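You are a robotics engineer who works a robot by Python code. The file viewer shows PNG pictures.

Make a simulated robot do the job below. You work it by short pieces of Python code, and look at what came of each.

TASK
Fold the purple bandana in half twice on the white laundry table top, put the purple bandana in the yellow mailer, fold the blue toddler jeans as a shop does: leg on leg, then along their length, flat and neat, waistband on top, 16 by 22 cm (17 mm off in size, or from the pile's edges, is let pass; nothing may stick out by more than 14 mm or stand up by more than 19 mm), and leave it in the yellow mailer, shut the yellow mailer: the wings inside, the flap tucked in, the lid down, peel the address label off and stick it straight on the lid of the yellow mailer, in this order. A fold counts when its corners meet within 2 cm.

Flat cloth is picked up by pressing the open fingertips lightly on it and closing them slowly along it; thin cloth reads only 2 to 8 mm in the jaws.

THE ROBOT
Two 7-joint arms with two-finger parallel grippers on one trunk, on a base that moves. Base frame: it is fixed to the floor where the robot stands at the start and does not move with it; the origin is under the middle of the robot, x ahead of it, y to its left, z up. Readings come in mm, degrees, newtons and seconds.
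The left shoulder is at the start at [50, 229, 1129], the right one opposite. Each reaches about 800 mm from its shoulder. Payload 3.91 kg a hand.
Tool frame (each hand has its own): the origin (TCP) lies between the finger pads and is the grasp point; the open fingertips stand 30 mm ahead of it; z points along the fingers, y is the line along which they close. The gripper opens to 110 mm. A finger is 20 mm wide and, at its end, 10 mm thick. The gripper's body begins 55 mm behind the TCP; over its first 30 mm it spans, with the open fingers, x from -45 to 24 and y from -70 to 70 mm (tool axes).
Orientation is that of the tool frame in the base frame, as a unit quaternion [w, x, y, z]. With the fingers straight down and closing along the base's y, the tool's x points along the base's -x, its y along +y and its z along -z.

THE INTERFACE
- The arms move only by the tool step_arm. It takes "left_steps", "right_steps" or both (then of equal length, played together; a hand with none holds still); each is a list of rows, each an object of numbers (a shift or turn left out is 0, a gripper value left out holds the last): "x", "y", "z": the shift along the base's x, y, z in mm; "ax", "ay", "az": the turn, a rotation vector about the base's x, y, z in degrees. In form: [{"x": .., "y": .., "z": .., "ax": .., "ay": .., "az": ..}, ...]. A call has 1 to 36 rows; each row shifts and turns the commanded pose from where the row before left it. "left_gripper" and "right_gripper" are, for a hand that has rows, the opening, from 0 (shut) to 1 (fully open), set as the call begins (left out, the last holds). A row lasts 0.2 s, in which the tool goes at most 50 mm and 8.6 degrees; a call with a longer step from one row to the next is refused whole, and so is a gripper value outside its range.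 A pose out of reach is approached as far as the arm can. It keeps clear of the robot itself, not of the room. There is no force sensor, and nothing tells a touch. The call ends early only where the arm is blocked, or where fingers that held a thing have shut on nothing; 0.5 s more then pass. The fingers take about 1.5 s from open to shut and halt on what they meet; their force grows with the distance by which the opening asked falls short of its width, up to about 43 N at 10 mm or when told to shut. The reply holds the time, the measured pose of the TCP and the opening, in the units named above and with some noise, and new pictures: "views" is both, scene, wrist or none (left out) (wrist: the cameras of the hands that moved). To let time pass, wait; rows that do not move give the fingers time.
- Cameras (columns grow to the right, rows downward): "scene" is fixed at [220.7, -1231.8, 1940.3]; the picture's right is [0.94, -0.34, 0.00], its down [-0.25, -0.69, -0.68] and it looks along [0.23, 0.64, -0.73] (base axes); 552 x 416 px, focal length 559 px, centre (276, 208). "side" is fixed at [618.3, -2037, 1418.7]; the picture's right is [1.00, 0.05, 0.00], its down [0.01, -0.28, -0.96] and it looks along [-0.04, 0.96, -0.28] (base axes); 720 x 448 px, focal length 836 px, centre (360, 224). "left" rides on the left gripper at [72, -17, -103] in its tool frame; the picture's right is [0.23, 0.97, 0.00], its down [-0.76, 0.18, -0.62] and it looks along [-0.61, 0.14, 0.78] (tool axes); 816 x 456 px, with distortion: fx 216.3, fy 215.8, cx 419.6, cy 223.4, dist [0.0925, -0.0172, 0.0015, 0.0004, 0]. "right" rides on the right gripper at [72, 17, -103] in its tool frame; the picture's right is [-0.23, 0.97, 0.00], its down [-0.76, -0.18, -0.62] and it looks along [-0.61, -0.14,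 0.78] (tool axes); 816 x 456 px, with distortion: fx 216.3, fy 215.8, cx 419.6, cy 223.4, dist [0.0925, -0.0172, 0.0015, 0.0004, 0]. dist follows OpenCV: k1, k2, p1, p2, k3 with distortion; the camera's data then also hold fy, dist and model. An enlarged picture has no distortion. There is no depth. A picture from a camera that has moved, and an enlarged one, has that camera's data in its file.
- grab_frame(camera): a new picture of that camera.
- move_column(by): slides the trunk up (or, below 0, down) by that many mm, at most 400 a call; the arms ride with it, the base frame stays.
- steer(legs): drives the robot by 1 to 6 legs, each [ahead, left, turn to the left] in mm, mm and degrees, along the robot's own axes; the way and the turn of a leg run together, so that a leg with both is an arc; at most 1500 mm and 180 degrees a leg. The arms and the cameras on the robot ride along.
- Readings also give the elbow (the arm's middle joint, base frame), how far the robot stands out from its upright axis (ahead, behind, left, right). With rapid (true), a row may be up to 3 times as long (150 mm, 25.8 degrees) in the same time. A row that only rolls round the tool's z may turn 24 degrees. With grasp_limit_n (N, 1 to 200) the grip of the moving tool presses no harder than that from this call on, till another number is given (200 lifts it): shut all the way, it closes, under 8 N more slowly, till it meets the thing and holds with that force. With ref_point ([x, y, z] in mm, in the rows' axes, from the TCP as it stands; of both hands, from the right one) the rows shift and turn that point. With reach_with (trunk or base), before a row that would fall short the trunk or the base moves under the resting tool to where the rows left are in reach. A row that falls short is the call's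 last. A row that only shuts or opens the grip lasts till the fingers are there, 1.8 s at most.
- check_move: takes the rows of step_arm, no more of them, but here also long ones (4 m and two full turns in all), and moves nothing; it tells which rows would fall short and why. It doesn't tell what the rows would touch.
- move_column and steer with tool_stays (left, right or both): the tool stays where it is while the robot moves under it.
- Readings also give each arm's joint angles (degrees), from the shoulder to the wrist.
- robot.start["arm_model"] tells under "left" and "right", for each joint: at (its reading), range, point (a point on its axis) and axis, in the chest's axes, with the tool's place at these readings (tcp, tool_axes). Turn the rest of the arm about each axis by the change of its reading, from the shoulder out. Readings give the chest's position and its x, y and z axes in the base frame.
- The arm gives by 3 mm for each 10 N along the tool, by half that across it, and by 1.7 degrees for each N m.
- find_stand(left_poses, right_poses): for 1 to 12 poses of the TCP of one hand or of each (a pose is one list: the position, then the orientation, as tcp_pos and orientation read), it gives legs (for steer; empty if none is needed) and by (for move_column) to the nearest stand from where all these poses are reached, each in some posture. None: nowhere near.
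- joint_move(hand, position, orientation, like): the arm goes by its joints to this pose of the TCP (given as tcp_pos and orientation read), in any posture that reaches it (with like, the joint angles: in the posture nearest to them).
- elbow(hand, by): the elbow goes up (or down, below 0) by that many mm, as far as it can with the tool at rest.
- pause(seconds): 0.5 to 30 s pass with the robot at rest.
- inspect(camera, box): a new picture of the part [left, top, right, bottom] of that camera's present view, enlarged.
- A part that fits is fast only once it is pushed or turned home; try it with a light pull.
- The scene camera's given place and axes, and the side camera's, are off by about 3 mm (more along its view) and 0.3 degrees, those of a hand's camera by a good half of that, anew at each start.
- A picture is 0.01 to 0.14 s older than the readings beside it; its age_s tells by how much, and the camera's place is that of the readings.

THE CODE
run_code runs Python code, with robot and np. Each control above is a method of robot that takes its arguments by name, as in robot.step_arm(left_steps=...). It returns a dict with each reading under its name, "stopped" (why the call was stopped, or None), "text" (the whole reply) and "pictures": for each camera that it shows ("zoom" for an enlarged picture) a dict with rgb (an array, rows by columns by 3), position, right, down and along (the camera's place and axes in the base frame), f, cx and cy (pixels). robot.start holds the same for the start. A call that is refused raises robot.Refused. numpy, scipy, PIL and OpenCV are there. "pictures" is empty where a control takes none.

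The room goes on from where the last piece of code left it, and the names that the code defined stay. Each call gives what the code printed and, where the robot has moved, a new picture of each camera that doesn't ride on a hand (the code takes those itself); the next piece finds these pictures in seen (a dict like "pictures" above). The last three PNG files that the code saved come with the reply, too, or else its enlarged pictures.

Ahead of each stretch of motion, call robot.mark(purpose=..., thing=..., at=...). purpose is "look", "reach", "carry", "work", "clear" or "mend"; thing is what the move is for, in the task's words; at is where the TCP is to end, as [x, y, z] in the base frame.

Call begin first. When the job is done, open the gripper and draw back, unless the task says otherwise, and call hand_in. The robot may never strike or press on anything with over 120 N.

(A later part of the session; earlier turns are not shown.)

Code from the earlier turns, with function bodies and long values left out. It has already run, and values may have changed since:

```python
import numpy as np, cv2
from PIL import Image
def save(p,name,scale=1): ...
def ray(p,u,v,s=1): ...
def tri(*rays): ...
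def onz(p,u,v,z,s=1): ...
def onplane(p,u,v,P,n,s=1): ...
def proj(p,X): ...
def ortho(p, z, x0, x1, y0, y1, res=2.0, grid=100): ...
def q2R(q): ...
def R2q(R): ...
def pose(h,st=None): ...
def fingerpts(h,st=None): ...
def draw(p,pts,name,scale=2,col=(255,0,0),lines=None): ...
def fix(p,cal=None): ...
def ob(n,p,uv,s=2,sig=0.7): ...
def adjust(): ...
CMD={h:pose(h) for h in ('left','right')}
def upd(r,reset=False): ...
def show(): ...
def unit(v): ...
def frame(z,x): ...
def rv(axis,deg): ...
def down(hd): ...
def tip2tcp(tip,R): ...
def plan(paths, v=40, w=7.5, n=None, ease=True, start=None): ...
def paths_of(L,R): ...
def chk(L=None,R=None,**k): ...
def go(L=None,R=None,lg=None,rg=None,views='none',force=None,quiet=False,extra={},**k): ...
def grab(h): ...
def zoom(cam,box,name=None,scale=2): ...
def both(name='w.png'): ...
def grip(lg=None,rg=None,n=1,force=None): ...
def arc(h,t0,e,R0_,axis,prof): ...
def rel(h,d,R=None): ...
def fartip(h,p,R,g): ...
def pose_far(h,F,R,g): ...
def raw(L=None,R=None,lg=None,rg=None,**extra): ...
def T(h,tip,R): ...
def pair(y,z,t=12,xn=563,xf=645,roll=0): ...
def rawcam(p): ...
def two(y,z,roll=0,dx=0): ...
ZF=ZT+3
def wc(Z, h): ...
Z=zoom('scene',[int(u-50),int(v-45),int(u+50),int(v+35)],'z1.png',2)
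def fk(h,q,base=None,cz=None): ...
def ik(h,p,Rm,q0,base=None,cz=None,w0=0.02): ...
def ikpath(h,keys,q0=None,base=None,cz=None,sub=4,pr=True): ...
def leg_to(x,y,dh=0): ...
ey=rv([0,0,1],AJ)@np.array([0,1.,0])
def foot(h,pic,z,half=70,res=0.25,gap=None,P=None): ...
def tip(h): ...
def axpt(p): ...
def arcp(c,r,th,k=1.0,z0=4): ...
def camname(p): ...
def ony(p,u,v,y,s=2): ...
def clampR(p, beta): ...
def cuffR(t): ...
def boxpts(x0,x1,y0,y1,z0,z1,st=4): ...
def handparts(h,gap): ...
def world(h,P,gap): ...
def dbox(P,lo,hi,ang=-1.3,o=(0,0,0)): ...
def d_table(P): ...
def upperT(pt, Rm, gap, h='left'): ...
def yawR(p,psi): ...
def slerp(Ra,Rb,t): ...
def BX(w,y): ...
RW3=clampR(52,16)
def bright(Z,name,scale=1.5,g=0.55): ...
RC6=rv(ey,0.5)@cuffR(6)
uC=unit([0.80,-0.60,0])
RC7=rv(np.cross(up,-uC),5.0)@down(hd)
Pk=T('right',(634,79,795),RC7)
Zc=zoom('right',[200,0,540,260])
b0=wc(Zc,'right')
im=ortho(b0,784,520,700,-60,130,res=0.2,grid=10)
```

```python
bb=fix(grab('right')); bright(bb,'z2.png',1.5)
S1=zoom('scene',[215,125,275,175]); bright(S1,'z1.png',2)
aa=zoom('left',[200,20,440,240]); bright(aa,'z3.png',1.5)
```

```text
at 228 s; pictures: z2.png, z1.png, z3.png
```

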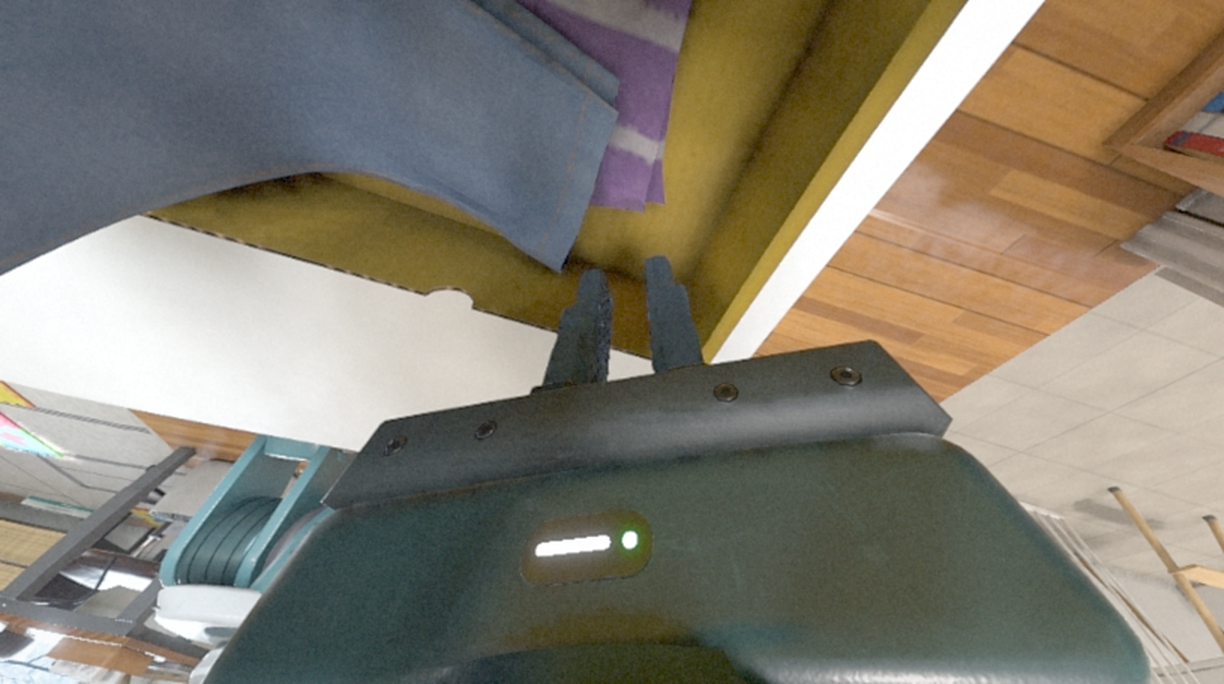

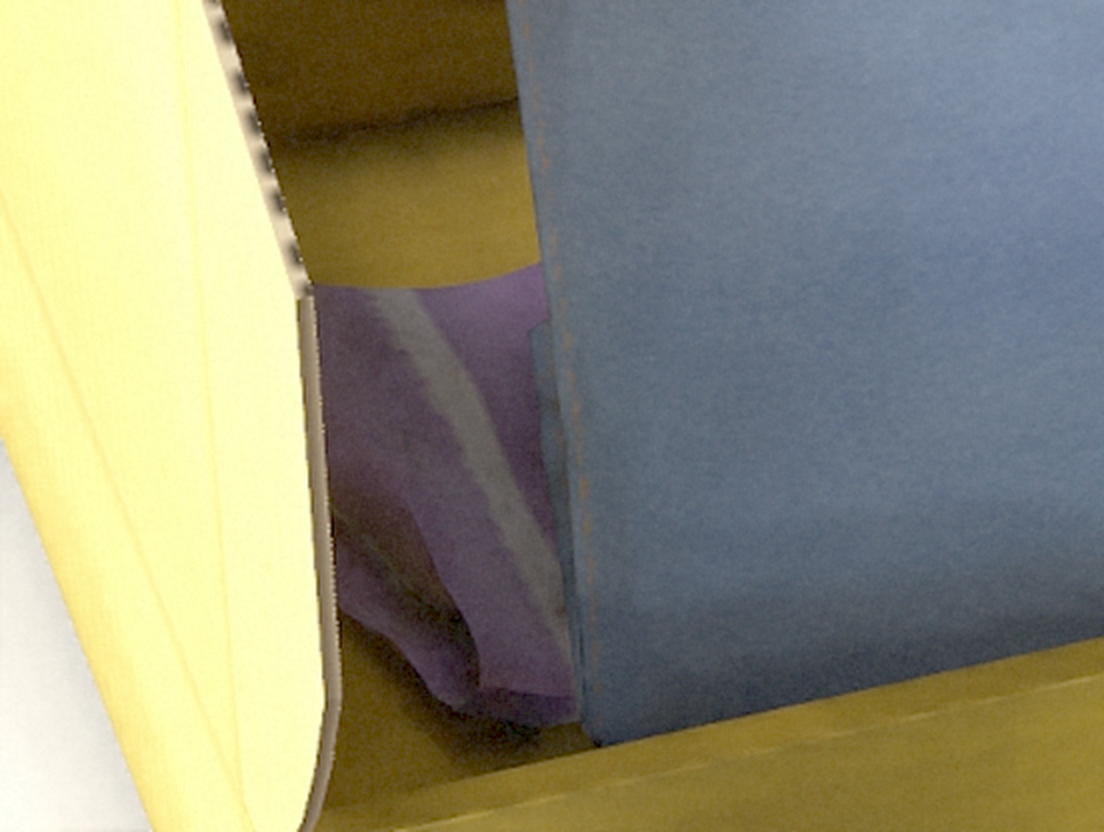

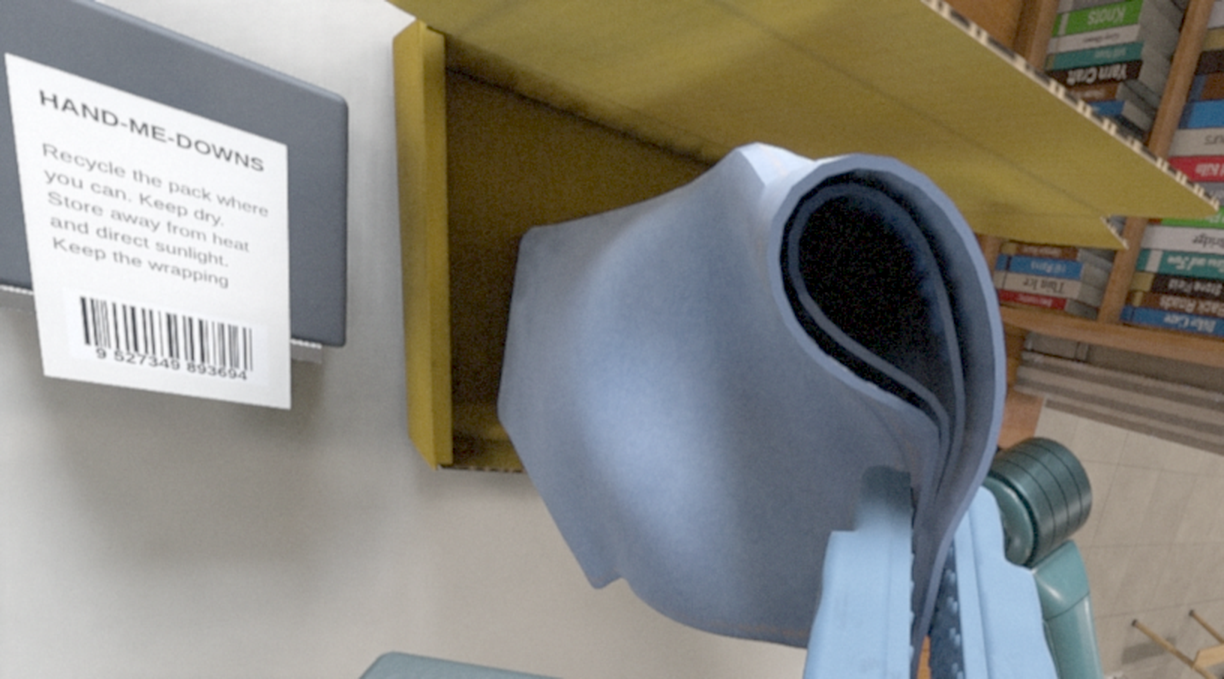

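```python
for uv,z in (((480,690),797),((450,705),786),((520,727),784),((337,600),784),((405,288),787),((313,285),788)): print(uv,onz(S1,*uv,z,2))
print('before (t=133) spine corner', onz(Z,335,747,786,2), onz(Z,222,660,786,2), onz(Z,222,512,788,2))
```

```text
(480, 690) [545.  -45.7 797. ]
(450, 705) [541.8 -36.3 786. ]
(520, 727) [552.6 -44.  784. ]
(337, 600) [ 5.312e+02 -4.000e-01  7.840e+02]
(405, 288) [567.7  75.6 787. ]
(313, 285) [551.3  81.1 788. ]
before (t=133) spine corner [550.4 -41.5 786. ] [530.4   5.1 786. ] [548.9  66.2 788. ]
at 228 s; pictures: none, as the robot has not moved
```

```python
RW4=clampR(40,16)
Lk=[T('left',(606,-112,1270),slerp(RW3,RW4,0.5)),T('left',(612,-112,1338),RW4)]
r=chk(L=Lk,v=16)
if 'every row' in r['text']:
    robot.mark(purpose='mend',thing='blue toddler jeans',at=list(map(float,Lk[-1][0])))
    go(L=Lk,v=16)
    Zc=zoom('right',[200,0,540,260]); bright(Zc,'z2.png',1.5); b0=wc(Zc,'right')
    im=ortho(b0,784,520,700,-60,130,res=0.2,grid=10); Image.fromarray((255*(im/255.)**0.6).astype(np.uint8)).save('z1.png')
    S1=zoom('scene',[190,60,330,210],'z3.png',2)
```

```text
10 rows: every row is in reach
left [ 622.  -131.2 1355.7] err [-1.2  1.6 -0.1] [ 0.  -0.1  0.2] gap 6.5 elb [886.0, -443.0, 1349.1] q [114.1, 8.1, -82.8, 46.4, -55.3, 67.3, 49.0]
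right [649.3  87.5 891. ] err [-0.1  1.2 -0.5] [ 0.2 -0.  -0.2] gap 18.4 elb [917.0, 200.8, 1152.0] q [75.1, 35.1, -89.6, 58.5, -90.9, 76.9, -6.2]
t 231.5 base [1221.0, -194.9, 179.5] chest [1219.4, -193.0, 1220.0] out [670.0, 300.0, 320.0, 450.0] stopped None
at 232 s; pictures: scene, side, z2.png, z1.png, z3.png
```

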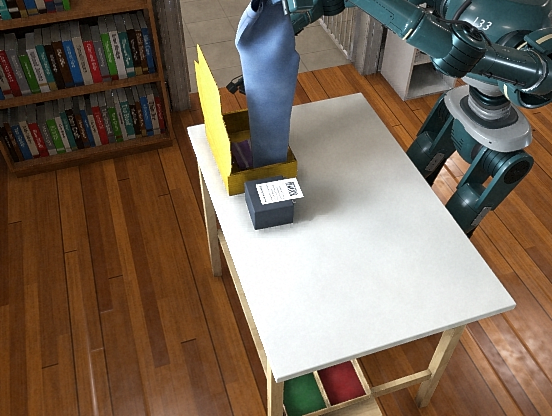

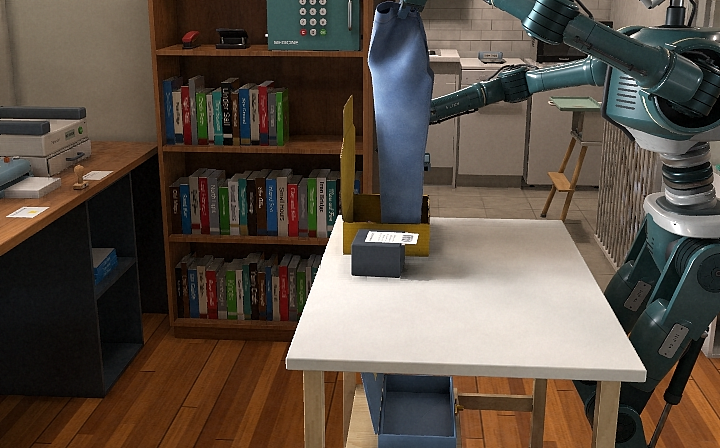

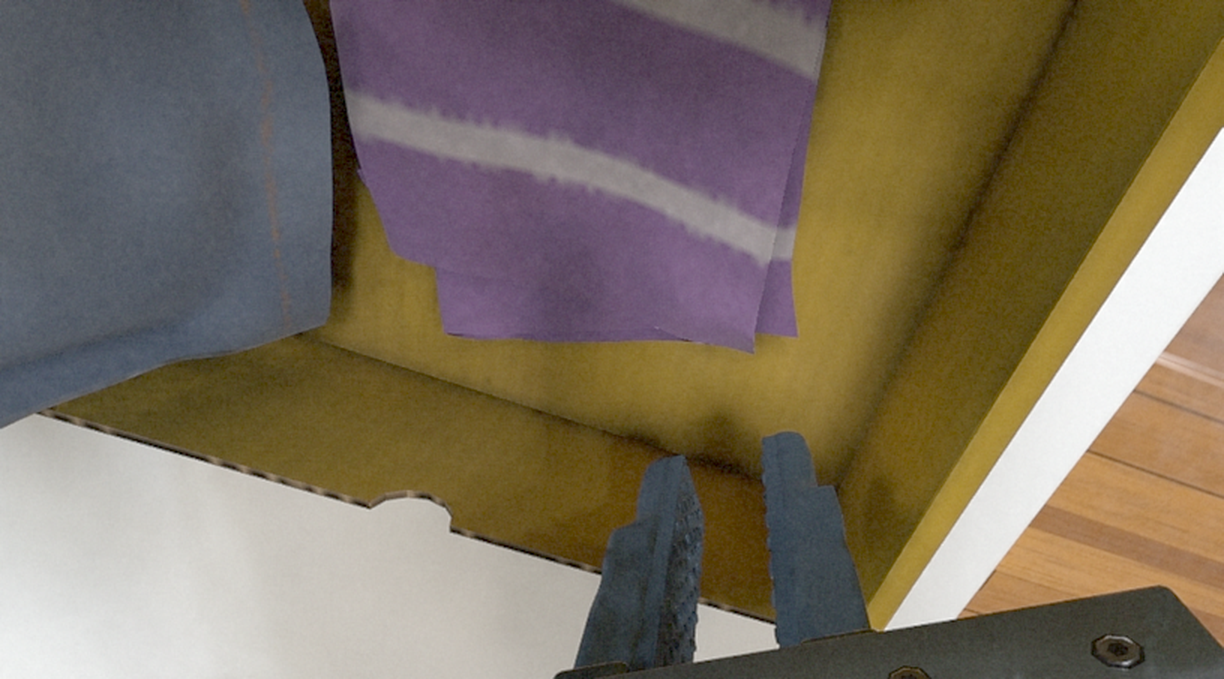

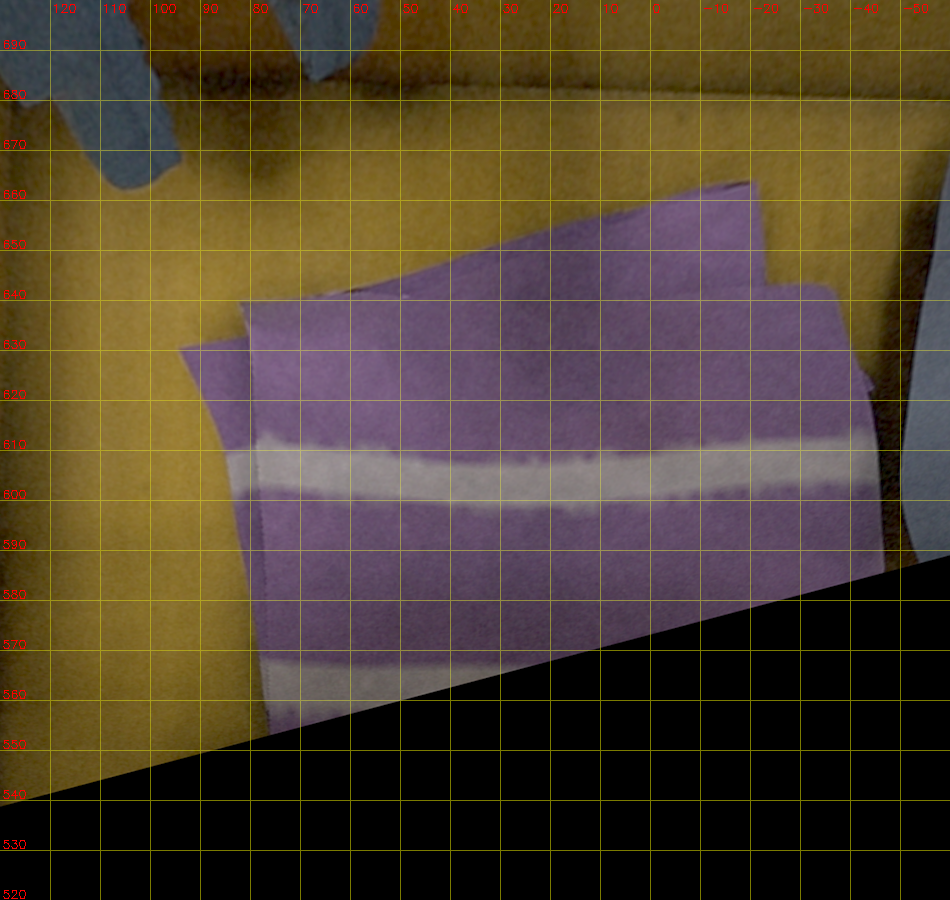

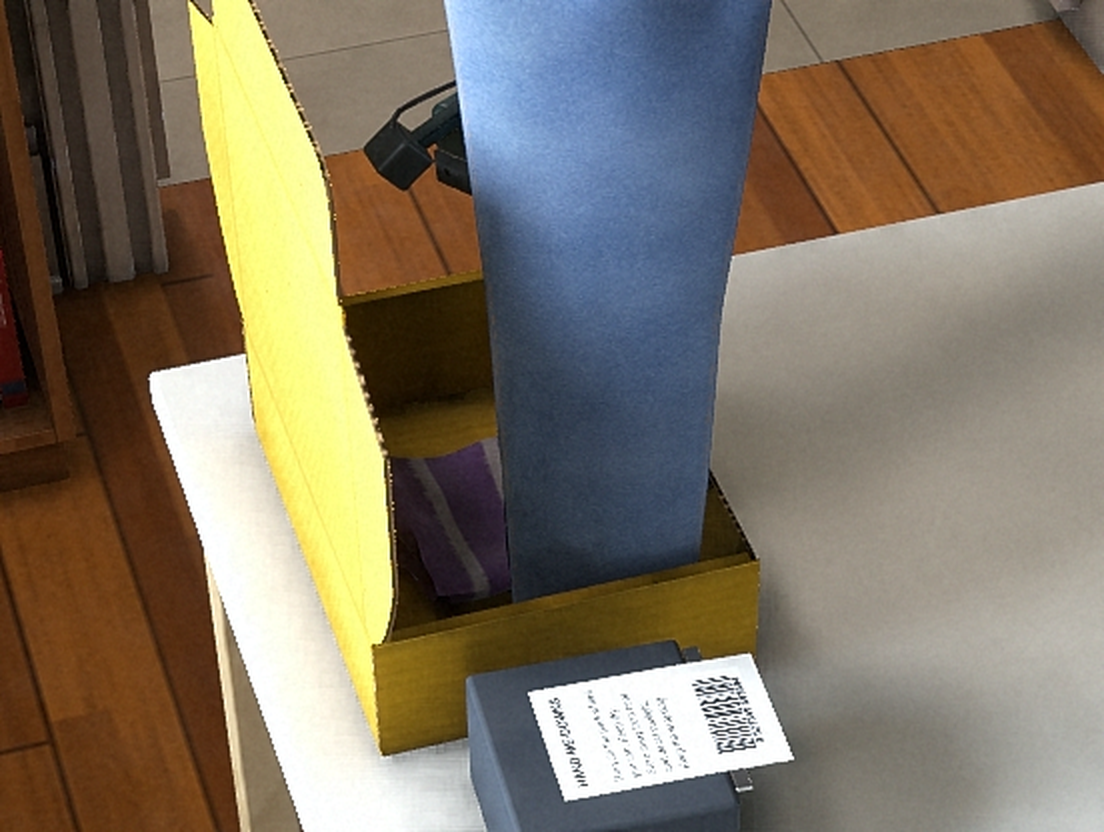

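```python
RC8=rv(ey,0.5)@rv([0,0,1],5)@cuffR(6)
Pk=T('right',(607,75.5,ZF+3.6),RC8)
w=world('right',Pk,24); print({k:(round(dbox(v,(482,130,770),(692,145,858),ang=0),1),v[:,0].min().round(0),v[:,1].min().round(0)) for k,v in w.items()})
Rk=[(Pk[0]+[6,2,35],slerp(CMD['right'][1],RC8,0.85)),(Pk[0]+[0,0,12],RC8),Pk]
r=chk(R=Rk,v=18)
if 'every row' in r['text']:
    robot.mark(purpose='mend',thing='purple bandana',at=list(map(float,Pk[0])))
    go(R=Rk,rg=24,v=18)
    Zc=zoom('right',[330,90,510,230]); bright(Zc,'z1.png',1.5)
```

```text
{'f+': (np.float64(19.0), np.float64(594.0), np.float64(87.0)), 'f-': (np.float64(57.8), np.float64(597.0), np.float64(51.0)), 'rail': (np.float64(4.7), np.float64(580.0), np.float64(27.0)), 'back': (np.float64(28.3), np.float64(626.0), np.float64(70.0)), 'cam': (np.float64(44.5), np.float64(505.0), np.float64(77.0)), 'wrist': (np.float64(62.9), np.float64(565.0), np.float64(48.0))}
7 rows: every row is in reach
left [ 622.1 -131.5 1355.9] err [-1.1  1.3  0.1] [ 0.  -0.1  0.2] gap 6.5 elb [886.0, -443.0, 1349.1] q [114.1, 8.1, -82.9, 46.4, -55.3, 67.3, 49.1]
right [609.2  81.7 821.9] err [0.6 1.4 0.3] [ 0.   0.1 -0. ] gap 23.5 elb [892.0, 119.0, 1112.9] q [69.0, 18.7, -87.5, 26.5, -89.0, 69.4, 2.1]
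t 236.0 base [1221.0, -194.9, 179.5] chest [1219.5, -193.1, 1220.0] out [710.0, 300.0, 320.0, 360.0] stopped None
at 236 s; pictures: scene, side, z1.png
```

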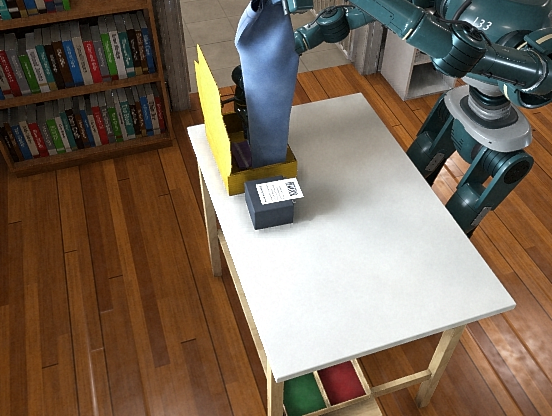

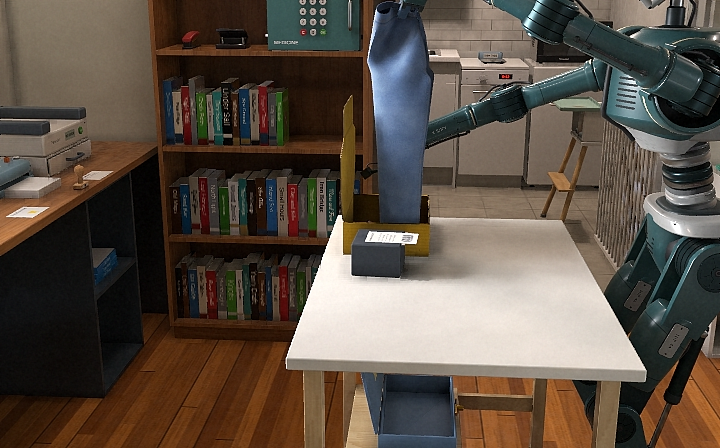

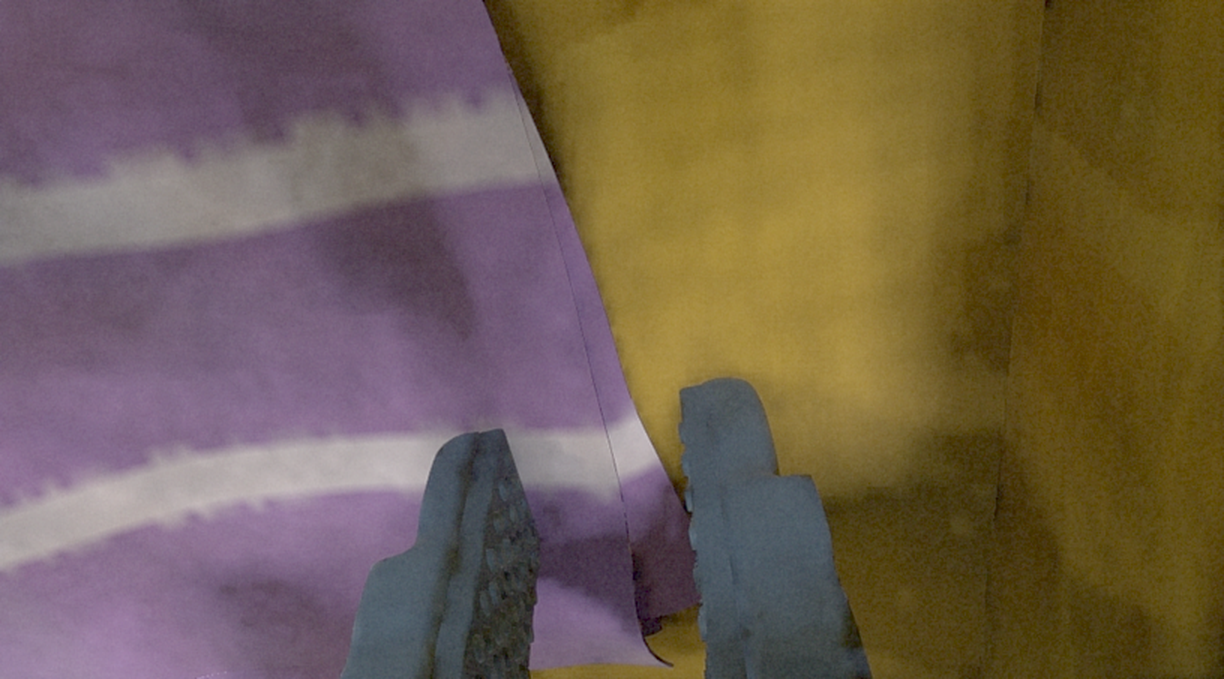

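```python
raw(R=[rel('right',[0,0,-2.6])])
d8=RC8[:,1]*np.sign(-RC8[1,1]); d8[2]=0
raw(R=[rel('right',d8*c) for c in (8.5,11,11)],rg=0)
Zc=zoom('right',[330,90,510,230]); bright(Zc,'z1.png',1.5)
```

```text
left [ 623.4 -131.8 1356.5] err [0.2 1.  0.7] [0.1 0.1 0.1] gap 6.5 elb [886.0, -443.0, 1349.1] q [114.1, 8.1, -82.9, 46.4, -55.3, 67.3, 49.1]
right [609.   81.8 821.4] err [0.4 1.5 2.4] [ 0.   0.1 -0. ] gap 23.5 elb [892.1, 116.1, 1112.9] q [68.9, 18.1, -87.4, 25.2, -88.8, 69.4, 1.3]
t 237.5 base [1221.0, -195.0, 179.5] chest [1220.3, -193.5, 1220.1] out [710.0, 300.0, 320.0, 360.0] stopped None
left [ 622.9 -131.5 1356.1] err [-0.3  1.3  0.3] [ 0.  -0.1  0.2] gap 6.5 elb [886.0, -443.0, 1349.1] q [114.1, 8.2, -82.9, 46.4, -55.3, 67.3, 49.1]
right [608.6  71.  821.5] err [-0.7  1.6  2.5] [ 0.1  0.3 -0. ] gap 2.0 elb [891.1, 116.1, 1112.9] q [69.1, 18.1, -87.8, 27.3, -89.4, 69.1, 3.6]
t 238.3 base [1220.9, -194.9, 179.5] chest [1219.9, -193.1, 1220.0] out [710.0, 300.0, 320.0, 360.0] stopped None
at 238 s; pictures: scene, side, z1.png
```

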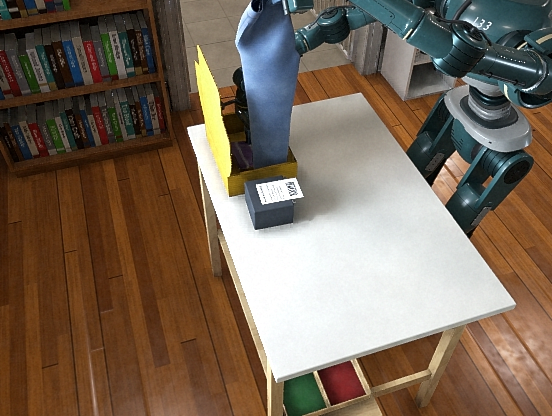

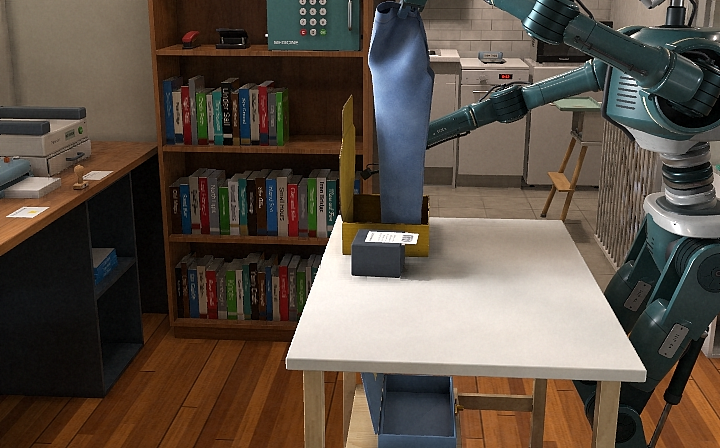

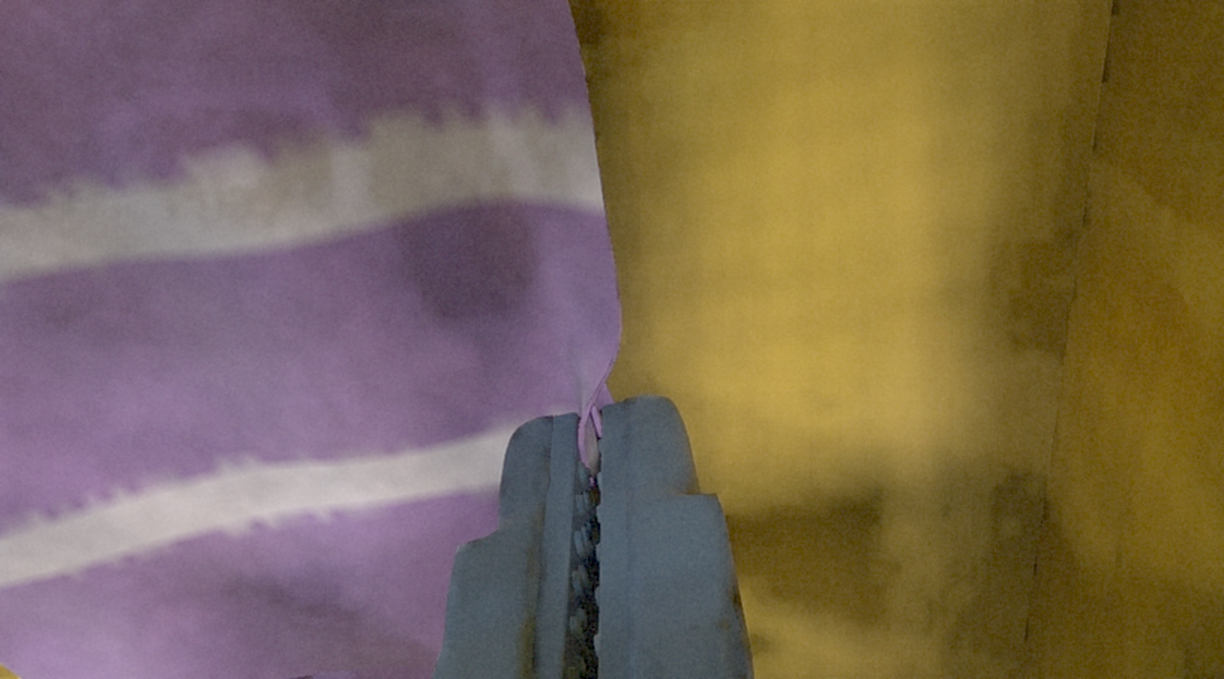

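```python
t0=tip('right'); print(t0)
Rk=[T('right',t0+[0,-3,20],RC8),T('right',t0+[-3,-18,50],RC8),T('right',t0+[-5,-40,66],RC8)]
robot.mark(purpose='mend',thing='purple bandana',at=list(map(float,Rk[-1][0])))
go(R=Rk,v=14)
Zc=zoom('right',[230,20,590,280]); bright(Zc,'z1.png',1.5)
S1=zoom('scene',[190,90,330,230],'z3.png',2)
S2=zoom('side',[320,170,460,290],'z2.png',2)
```

```text
[606.89537631  66.23556665 784.05762447]
left [ 622.3 -131.6 1355.8] err [-0.9  1.2 -0. ] [ 0.  -0.1  0.2] gap 6.5 elb [886.0, -443.0, 1349.1] q [114.1, 8.1, -82.9, 46.4, -55.3, 67.3, 49.1]
right [603.5  31.9 887.6] err [0.  0.8 0.1] [ 0.1  0.  -0. ] gap 2.0 elb [885.9, 132.0, 1145.0] q [75.3, 21.0, -88.5, 40.8, -90.6, 75.1, 14.9]
t 240.5 base [1221.0, -195.0, 179.5] chest [1219.5, -193.1, 1220.0] out [720.0, 300.0, 320.0, 380.0] stopped None
at 241 s; pictures: scene, side, z1.png, z3.png, z2.png
```

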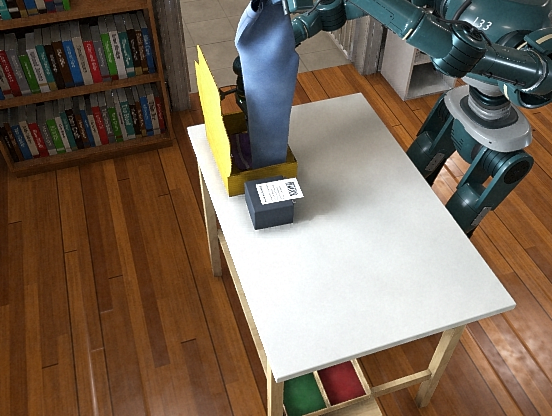

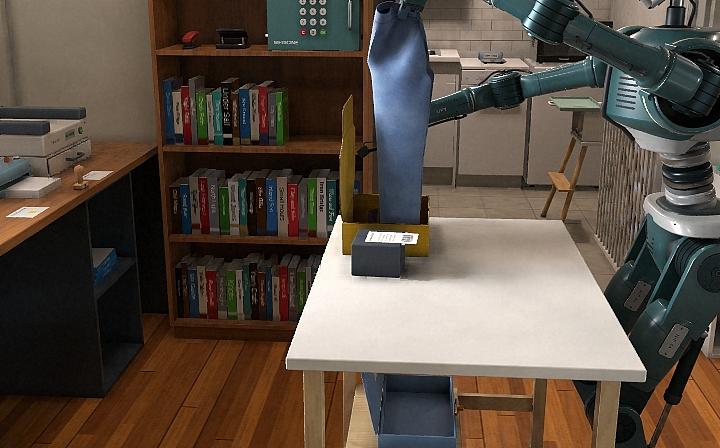

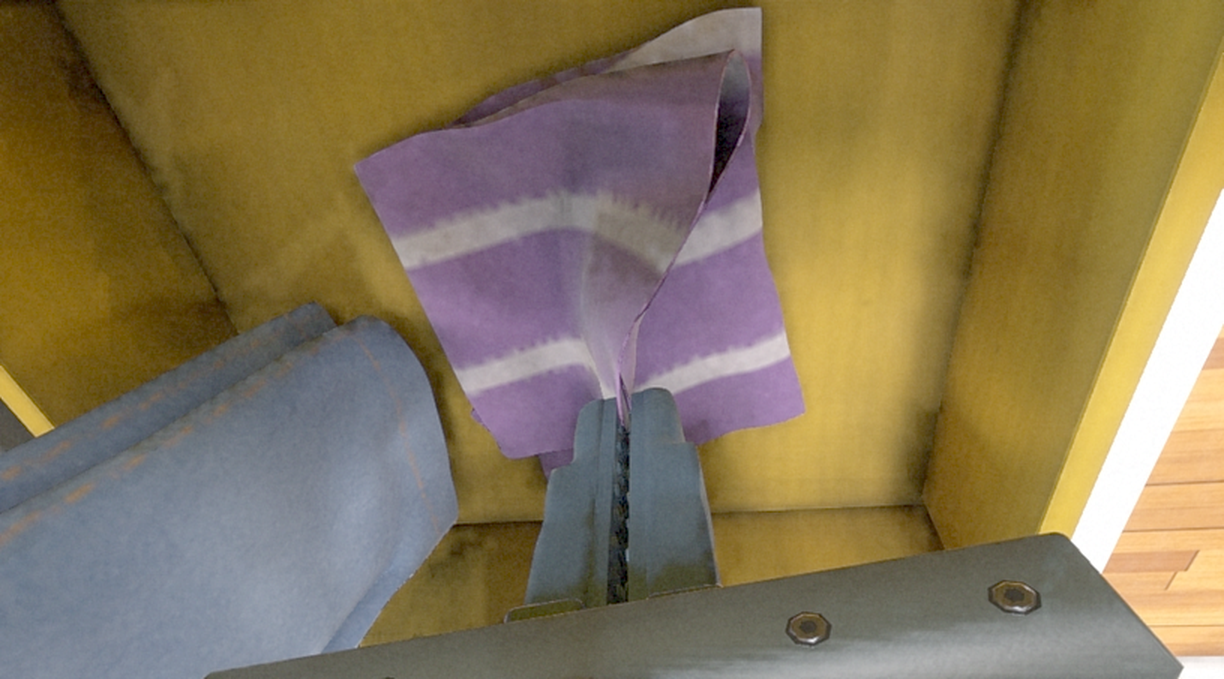

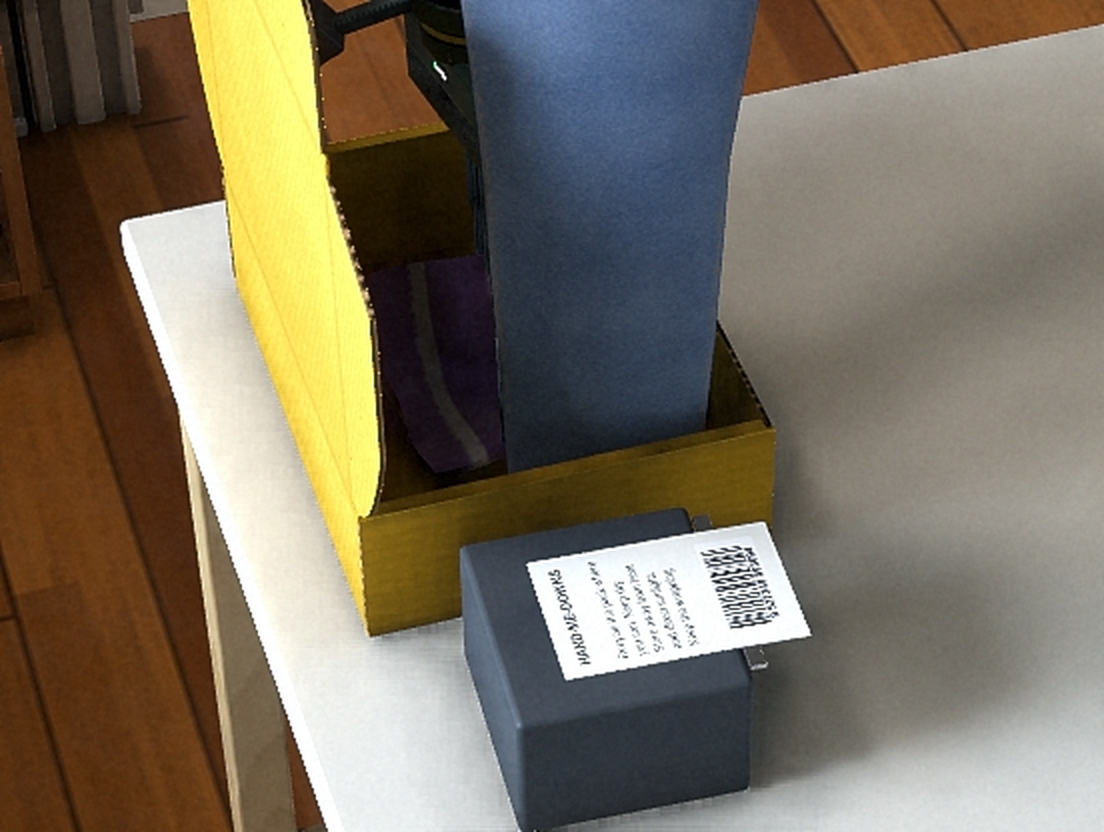

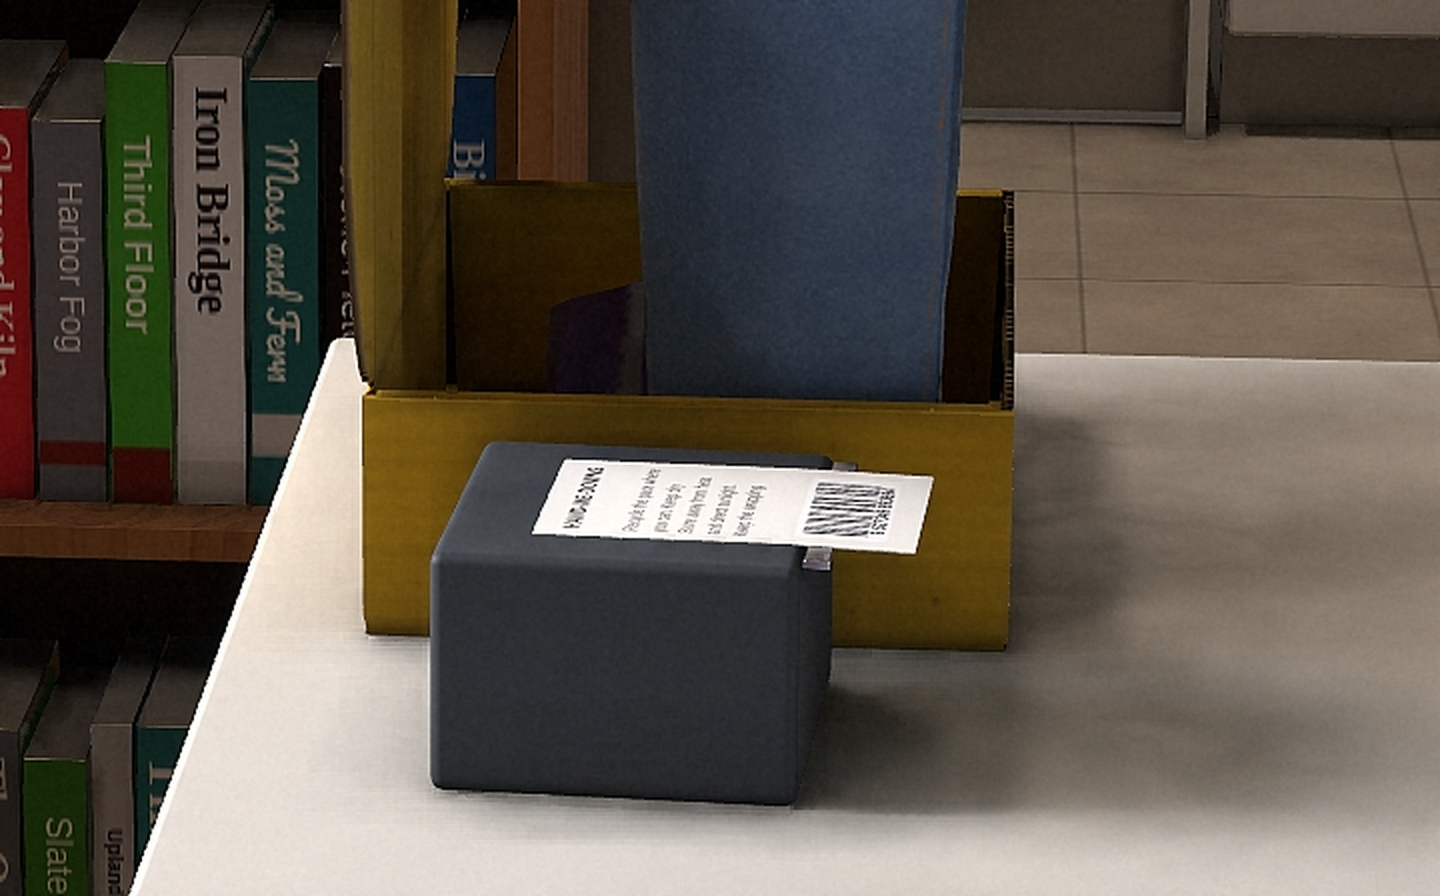

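```python
q=wc(Zc,'right')
print('A',onz(q,805,412,782.5,1.5),'lower edge',onz(q,790,345,782.5,1.5),onz(q,762,230,783,1.5),onz(q,761,8,786,1.5))
print('outer spine',onz(q,508,456,788,1.5),onz(q,355,164,788,1.5),'inner',onz(q,542,462,786,1.5))
print('floor corner',onz(q,923,505,ZF,1.5),onz(q,458,523,ZF,1.5),onz(q,1015,20,ZF,1.5),onz(q,150,180,ZF,1.5),onz(q,230,320,ZF,1.5))
print('box corners',tri(ray(S1,360,518,2),ray(S2,364,394,2)),tri(ray(S1,775,428,2),ray(S2,1013,410,2)),tri(ray(S1,369,636,2),ray(S2,365,634,2)))
print(tip('right'))
```

```text
A [638.5  78.7 782.5] lower edge [612.2  73.5 782.5] [574.4  65.4 783. ] [523.1  66.8 786. ]
outer spine [641.9 -36.7 788. ] [537.8 -51.8 788. ] inner [647.3 -24.5 786. ]
floor corner [687.5 125.8 780.6] [679.  -75.  780.6] [536.  128.6 780.6] [ 531.7 -126.3  780.6] [ 577.3 -127.6  780.6]
box corners (array([ 480.5, -140. ,  859.4]), [0.2, 0.2]) (array([ 685.7, -146.9,  859.2]), [0.0, 0.0]) (array([ 480.4, -138.7,  778.6]), [0.3, 0.3])
[601.91518395  27.13923918 850.15666658]
at 241 s; pictures: none, as the robot has not moved
```

```python
Rk=[T('right',(603,40,ZF+42),RC8),T('right',(605,53,ZF+20),RC8),T('right',(606,57.5,ZF+8),RC8)]
robot.mark(purpose='mend',thing='purple bandana',at=list(map(float,Rk[-1][0])))
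go(R=Rk,v=12)
robot.mark(purpose='clear',thing='purple bandana',at=list(map(float,CMD['right'][0]+[35,20,70])))
raw(R=[rel('right',d) for d in ([0,7,1],[0,12,3])],rg=22)
go(R=[rel('right',[2,4,22]),rel('right',[32,6,66])],v=18)
Zc=zoom('right',[230,0,560,240]); bright(Zc,'z2.png',1.5); b0=wc(Zc,'right')
im=ortho(b0,784,520,700,-60,130,res=0.2,grid=10); Image.fromarray((255*(im/255.)**0.6).astype(np.uint8)).save('z1.png')
```

```text
left [ 622.8 -131.9 1356.1] err [-0.4  0.9  0.3] [ 0.  -0.1  0.2] gap 6.5 elb [886.0, -443.0, 1349.1] q [114.1, 8.1, -82.9, 46.4, -55.3, 67.3, 49.1]
right [606.9  62.9 828.5] err [-0.7  0.6  2.5] [0.  0.2 0.1] gap 2.0 elb [889.9, 115.9, 1116.1] q [69.7, 18.0, -87.7, 28.5, -89.6, 69.8, 4.9]
t 242.8 base [1221.0, -195.0, 179.5] chest [1219.8, -193.4, 1220.1] out [710.0, 300.0, 320.0, 360.0] stopped None
left [ 622.3 -131.6 1355.9] err [-0.9  1.2  0.1] [ 0.  -0.1  0.2] gap 6.5 elb [886.0, -443.0, 1349.1] q [114.1, 8.1, -82.8, 46.4, -55.3, 67.3, 49.1]
right [607.4  75.3 828.7] err [-0.2  1.  -0.3] [-0.1  0.1  0.1] gap 22.1 elb [891.1, 121.0, 1117.0] q [69.7, 19.0, -87.5, 28.2, -89.3, 69.9, 3.5]
t 243.6 base [1221.0, -195.0, 179.5] chest [1219.5, -193.1, 1219.9] out [710.0, 300.0, 320.0, 360.0] stopped None
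left [ 622.3 -131.6 1355.7] err [-0.9  1.2 -0.1] [ 0.  -0.1  0.2] gap 6.5 elb [886.0, -443.0, 1349.1] q [114.1, 8.1, -82.8, 46.4, -55.3, 67.3, 49.1]
right [639.6  81.8 895. ] err [ 0.   1.5 -0. ] [ 0.   0.1 -0. ] gap 22.1 elb [917.1, 198.9, 1152.0] q [74.9, 34.8, -88.5, 58.3, -91.3, 74.9, 18.6]
t 245.3 base [1221.0, -195.0, 179.5] chest [1219.5, -193.1, 1220.0] out [680.0, 300.0, 320.0, 450.0] stopped None
at 245 s; pictures: scene, side, z2.png, z1.png
```

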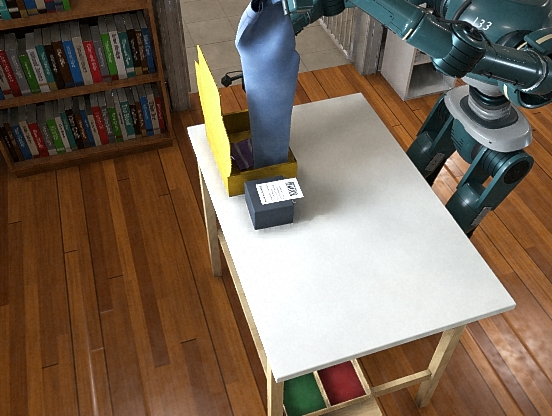

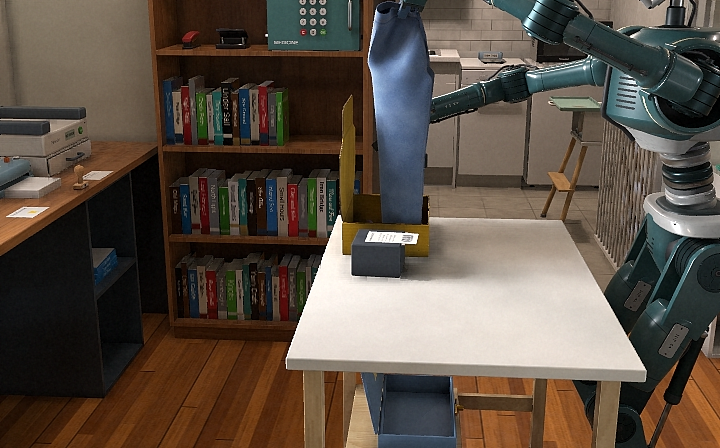

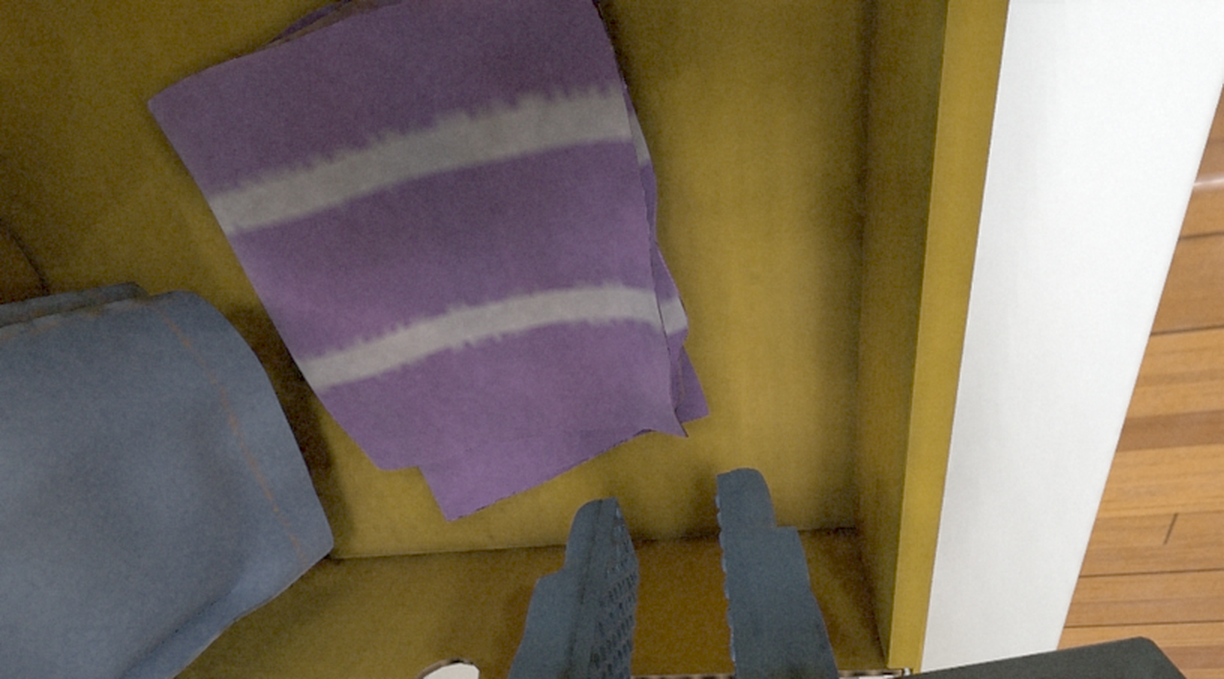

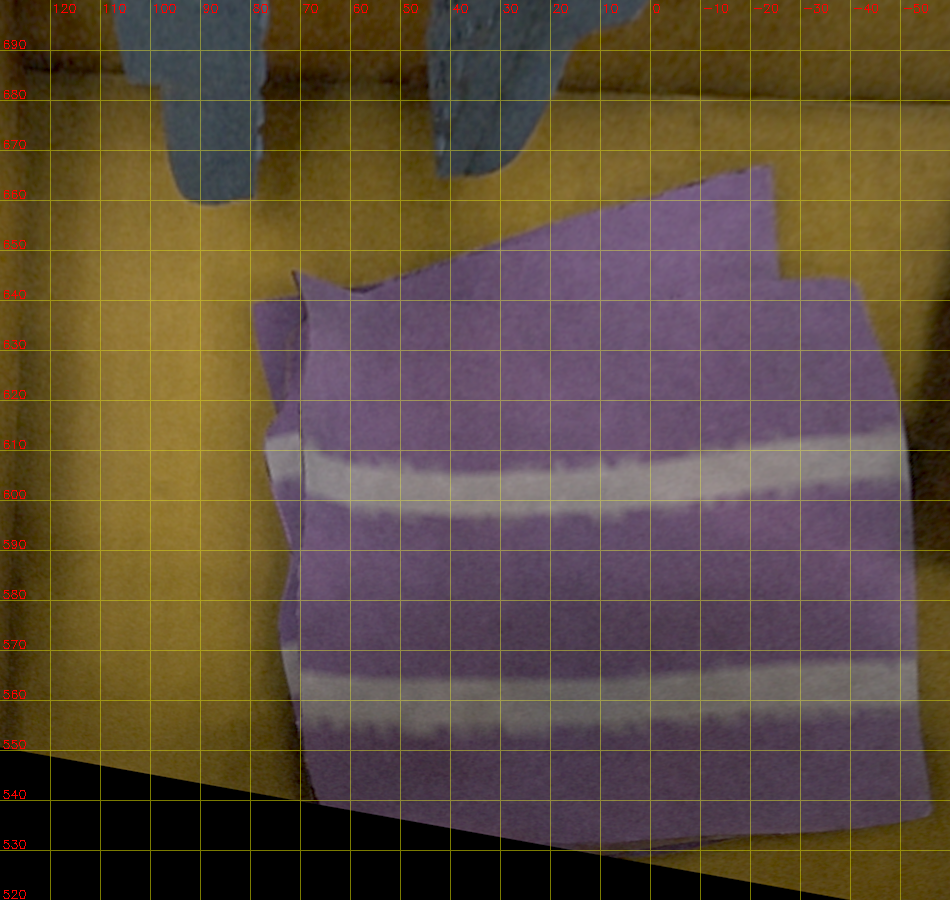

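```python
uv=proj(wc(fix(grab('right')),'right'),[[625,72,785]])[0]; print(uv)
Zc=zoom('right',[uv[0]-45,uv[1]-35,uv[0]+45,uv[1]+35]); bright(Zc,'z2.png',1.7,g=0.5)
```

```text
[419.89005479 137.40240702]
at 246 s; pictures: z2.png
```

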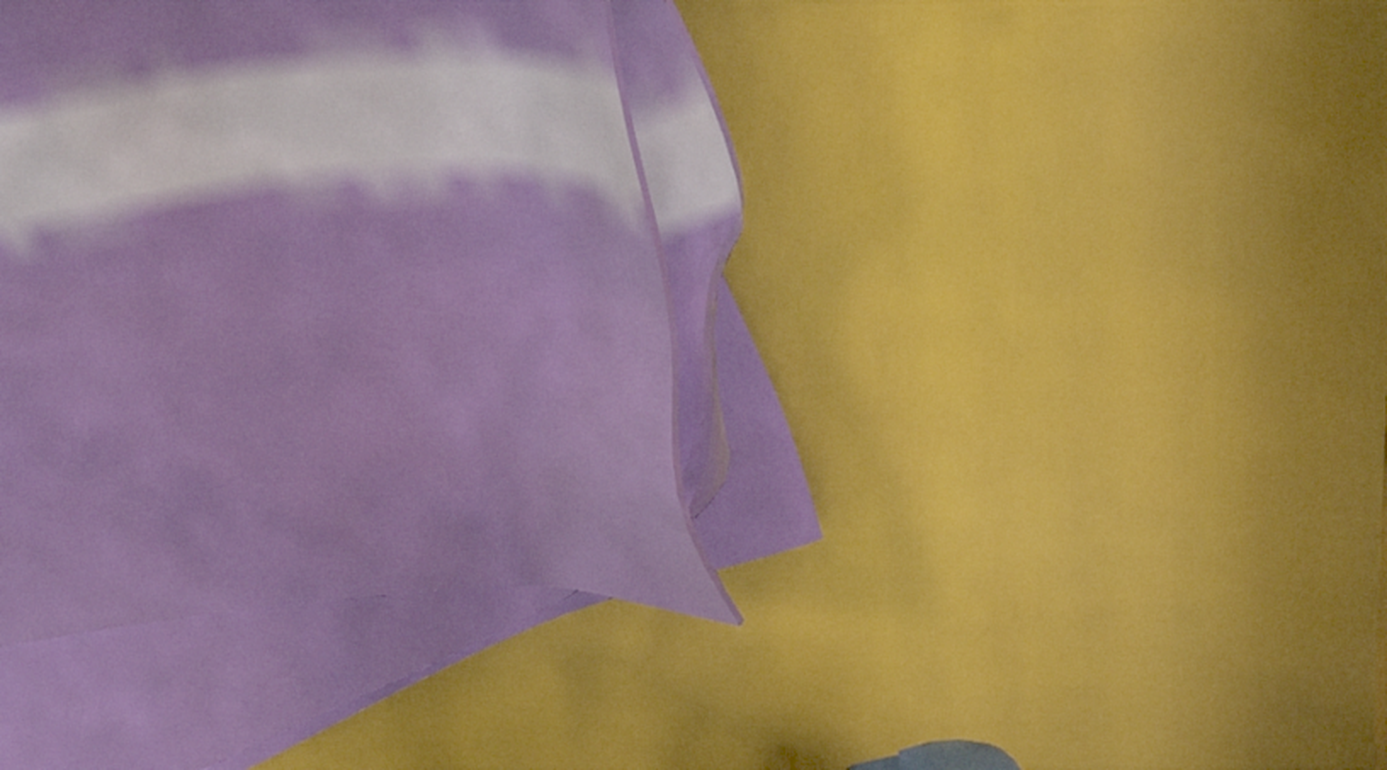

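```python
Zc0=zoom('right',[uv[0]-20,uv[1]-22,uv[0]+30,uv[1]+26]); bright(Zc0,'z1.png',1.5,g=0.5)
RV=frame([-0.62,-0.25,-0.74],[-0.7,-0.3,0.65])
Rk=[(np.array([700,110,950]),slerp(CMD['right'][1],RV,0.45)),(np.array([775,135,975]),RV)]
w=world('right',Rk[-1],22); print({k:(v[:,0].min().round(0),v[:,2].min().round(0)) for k,v in w.items()})
r=chk(R=Rk,v=30)
if 'every row' in r['text']:
    robot.mark(purpose='clear',thing='purple bandana',at=list(map(float,Rk[-1][0])))
    go(R=Rk,v=30)
    bb=fix(grab('right')); bright(bb,'z3.png',1.5)
    uv=proj(wc(bb,'right'),[[628,72,788]])[0]; print(uv)
    Zc=zoom('right',[uv[0]-30,uv[1]-22,uv[0]+30,uv[1]+22]); bright(Zc,'z2.png',1.5,g=0.5)
```

```text
{'f+': (np.float64(740.0), np.float64(939.0)), 'f-': (np.float64(752.0), np.float64(938.0)), 'rail': (np.float64(770.0), np.float64(992.0)), 'back': (np.float64(815.0), np.float64(978.0)), 'cam': (np.float64(747.0), np.float64(1074.0)), 'wrist': (np.float64(800.0), np.float64(1023.0))}
8 rows: every row is in reach
left [ 622.2 -131.6 1355.6] err [-1.   1.2 -0.2] [ 0.  -0.1  0.2] gap 6.5 elb [888.1, -443.0, 1352.0] q [115.1, 8.1, -84.9, 46.1, -53.0, 66.8, 48.5]
right [775.1 135.5 974.8] err [ 0.1  0.5 -0.2] [ 0.1  0.2 -0.2] gap 22.1 elb [1131.8, 344.1, 1203.0] q [69.3, 85.3, -89.6, 122.1, -122.2, 34.4, 27.6]
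t 248.1 base [1220.9, -195.0, 179.5] chest [1219.5, -193.1, 1218.7] out [660.0, 300.0, 320.0, 600.0] stopped None
[416.67039964 119.45760118]
at 248 s; pictures: scene, side, z1.png, z3.png, z2.png
```

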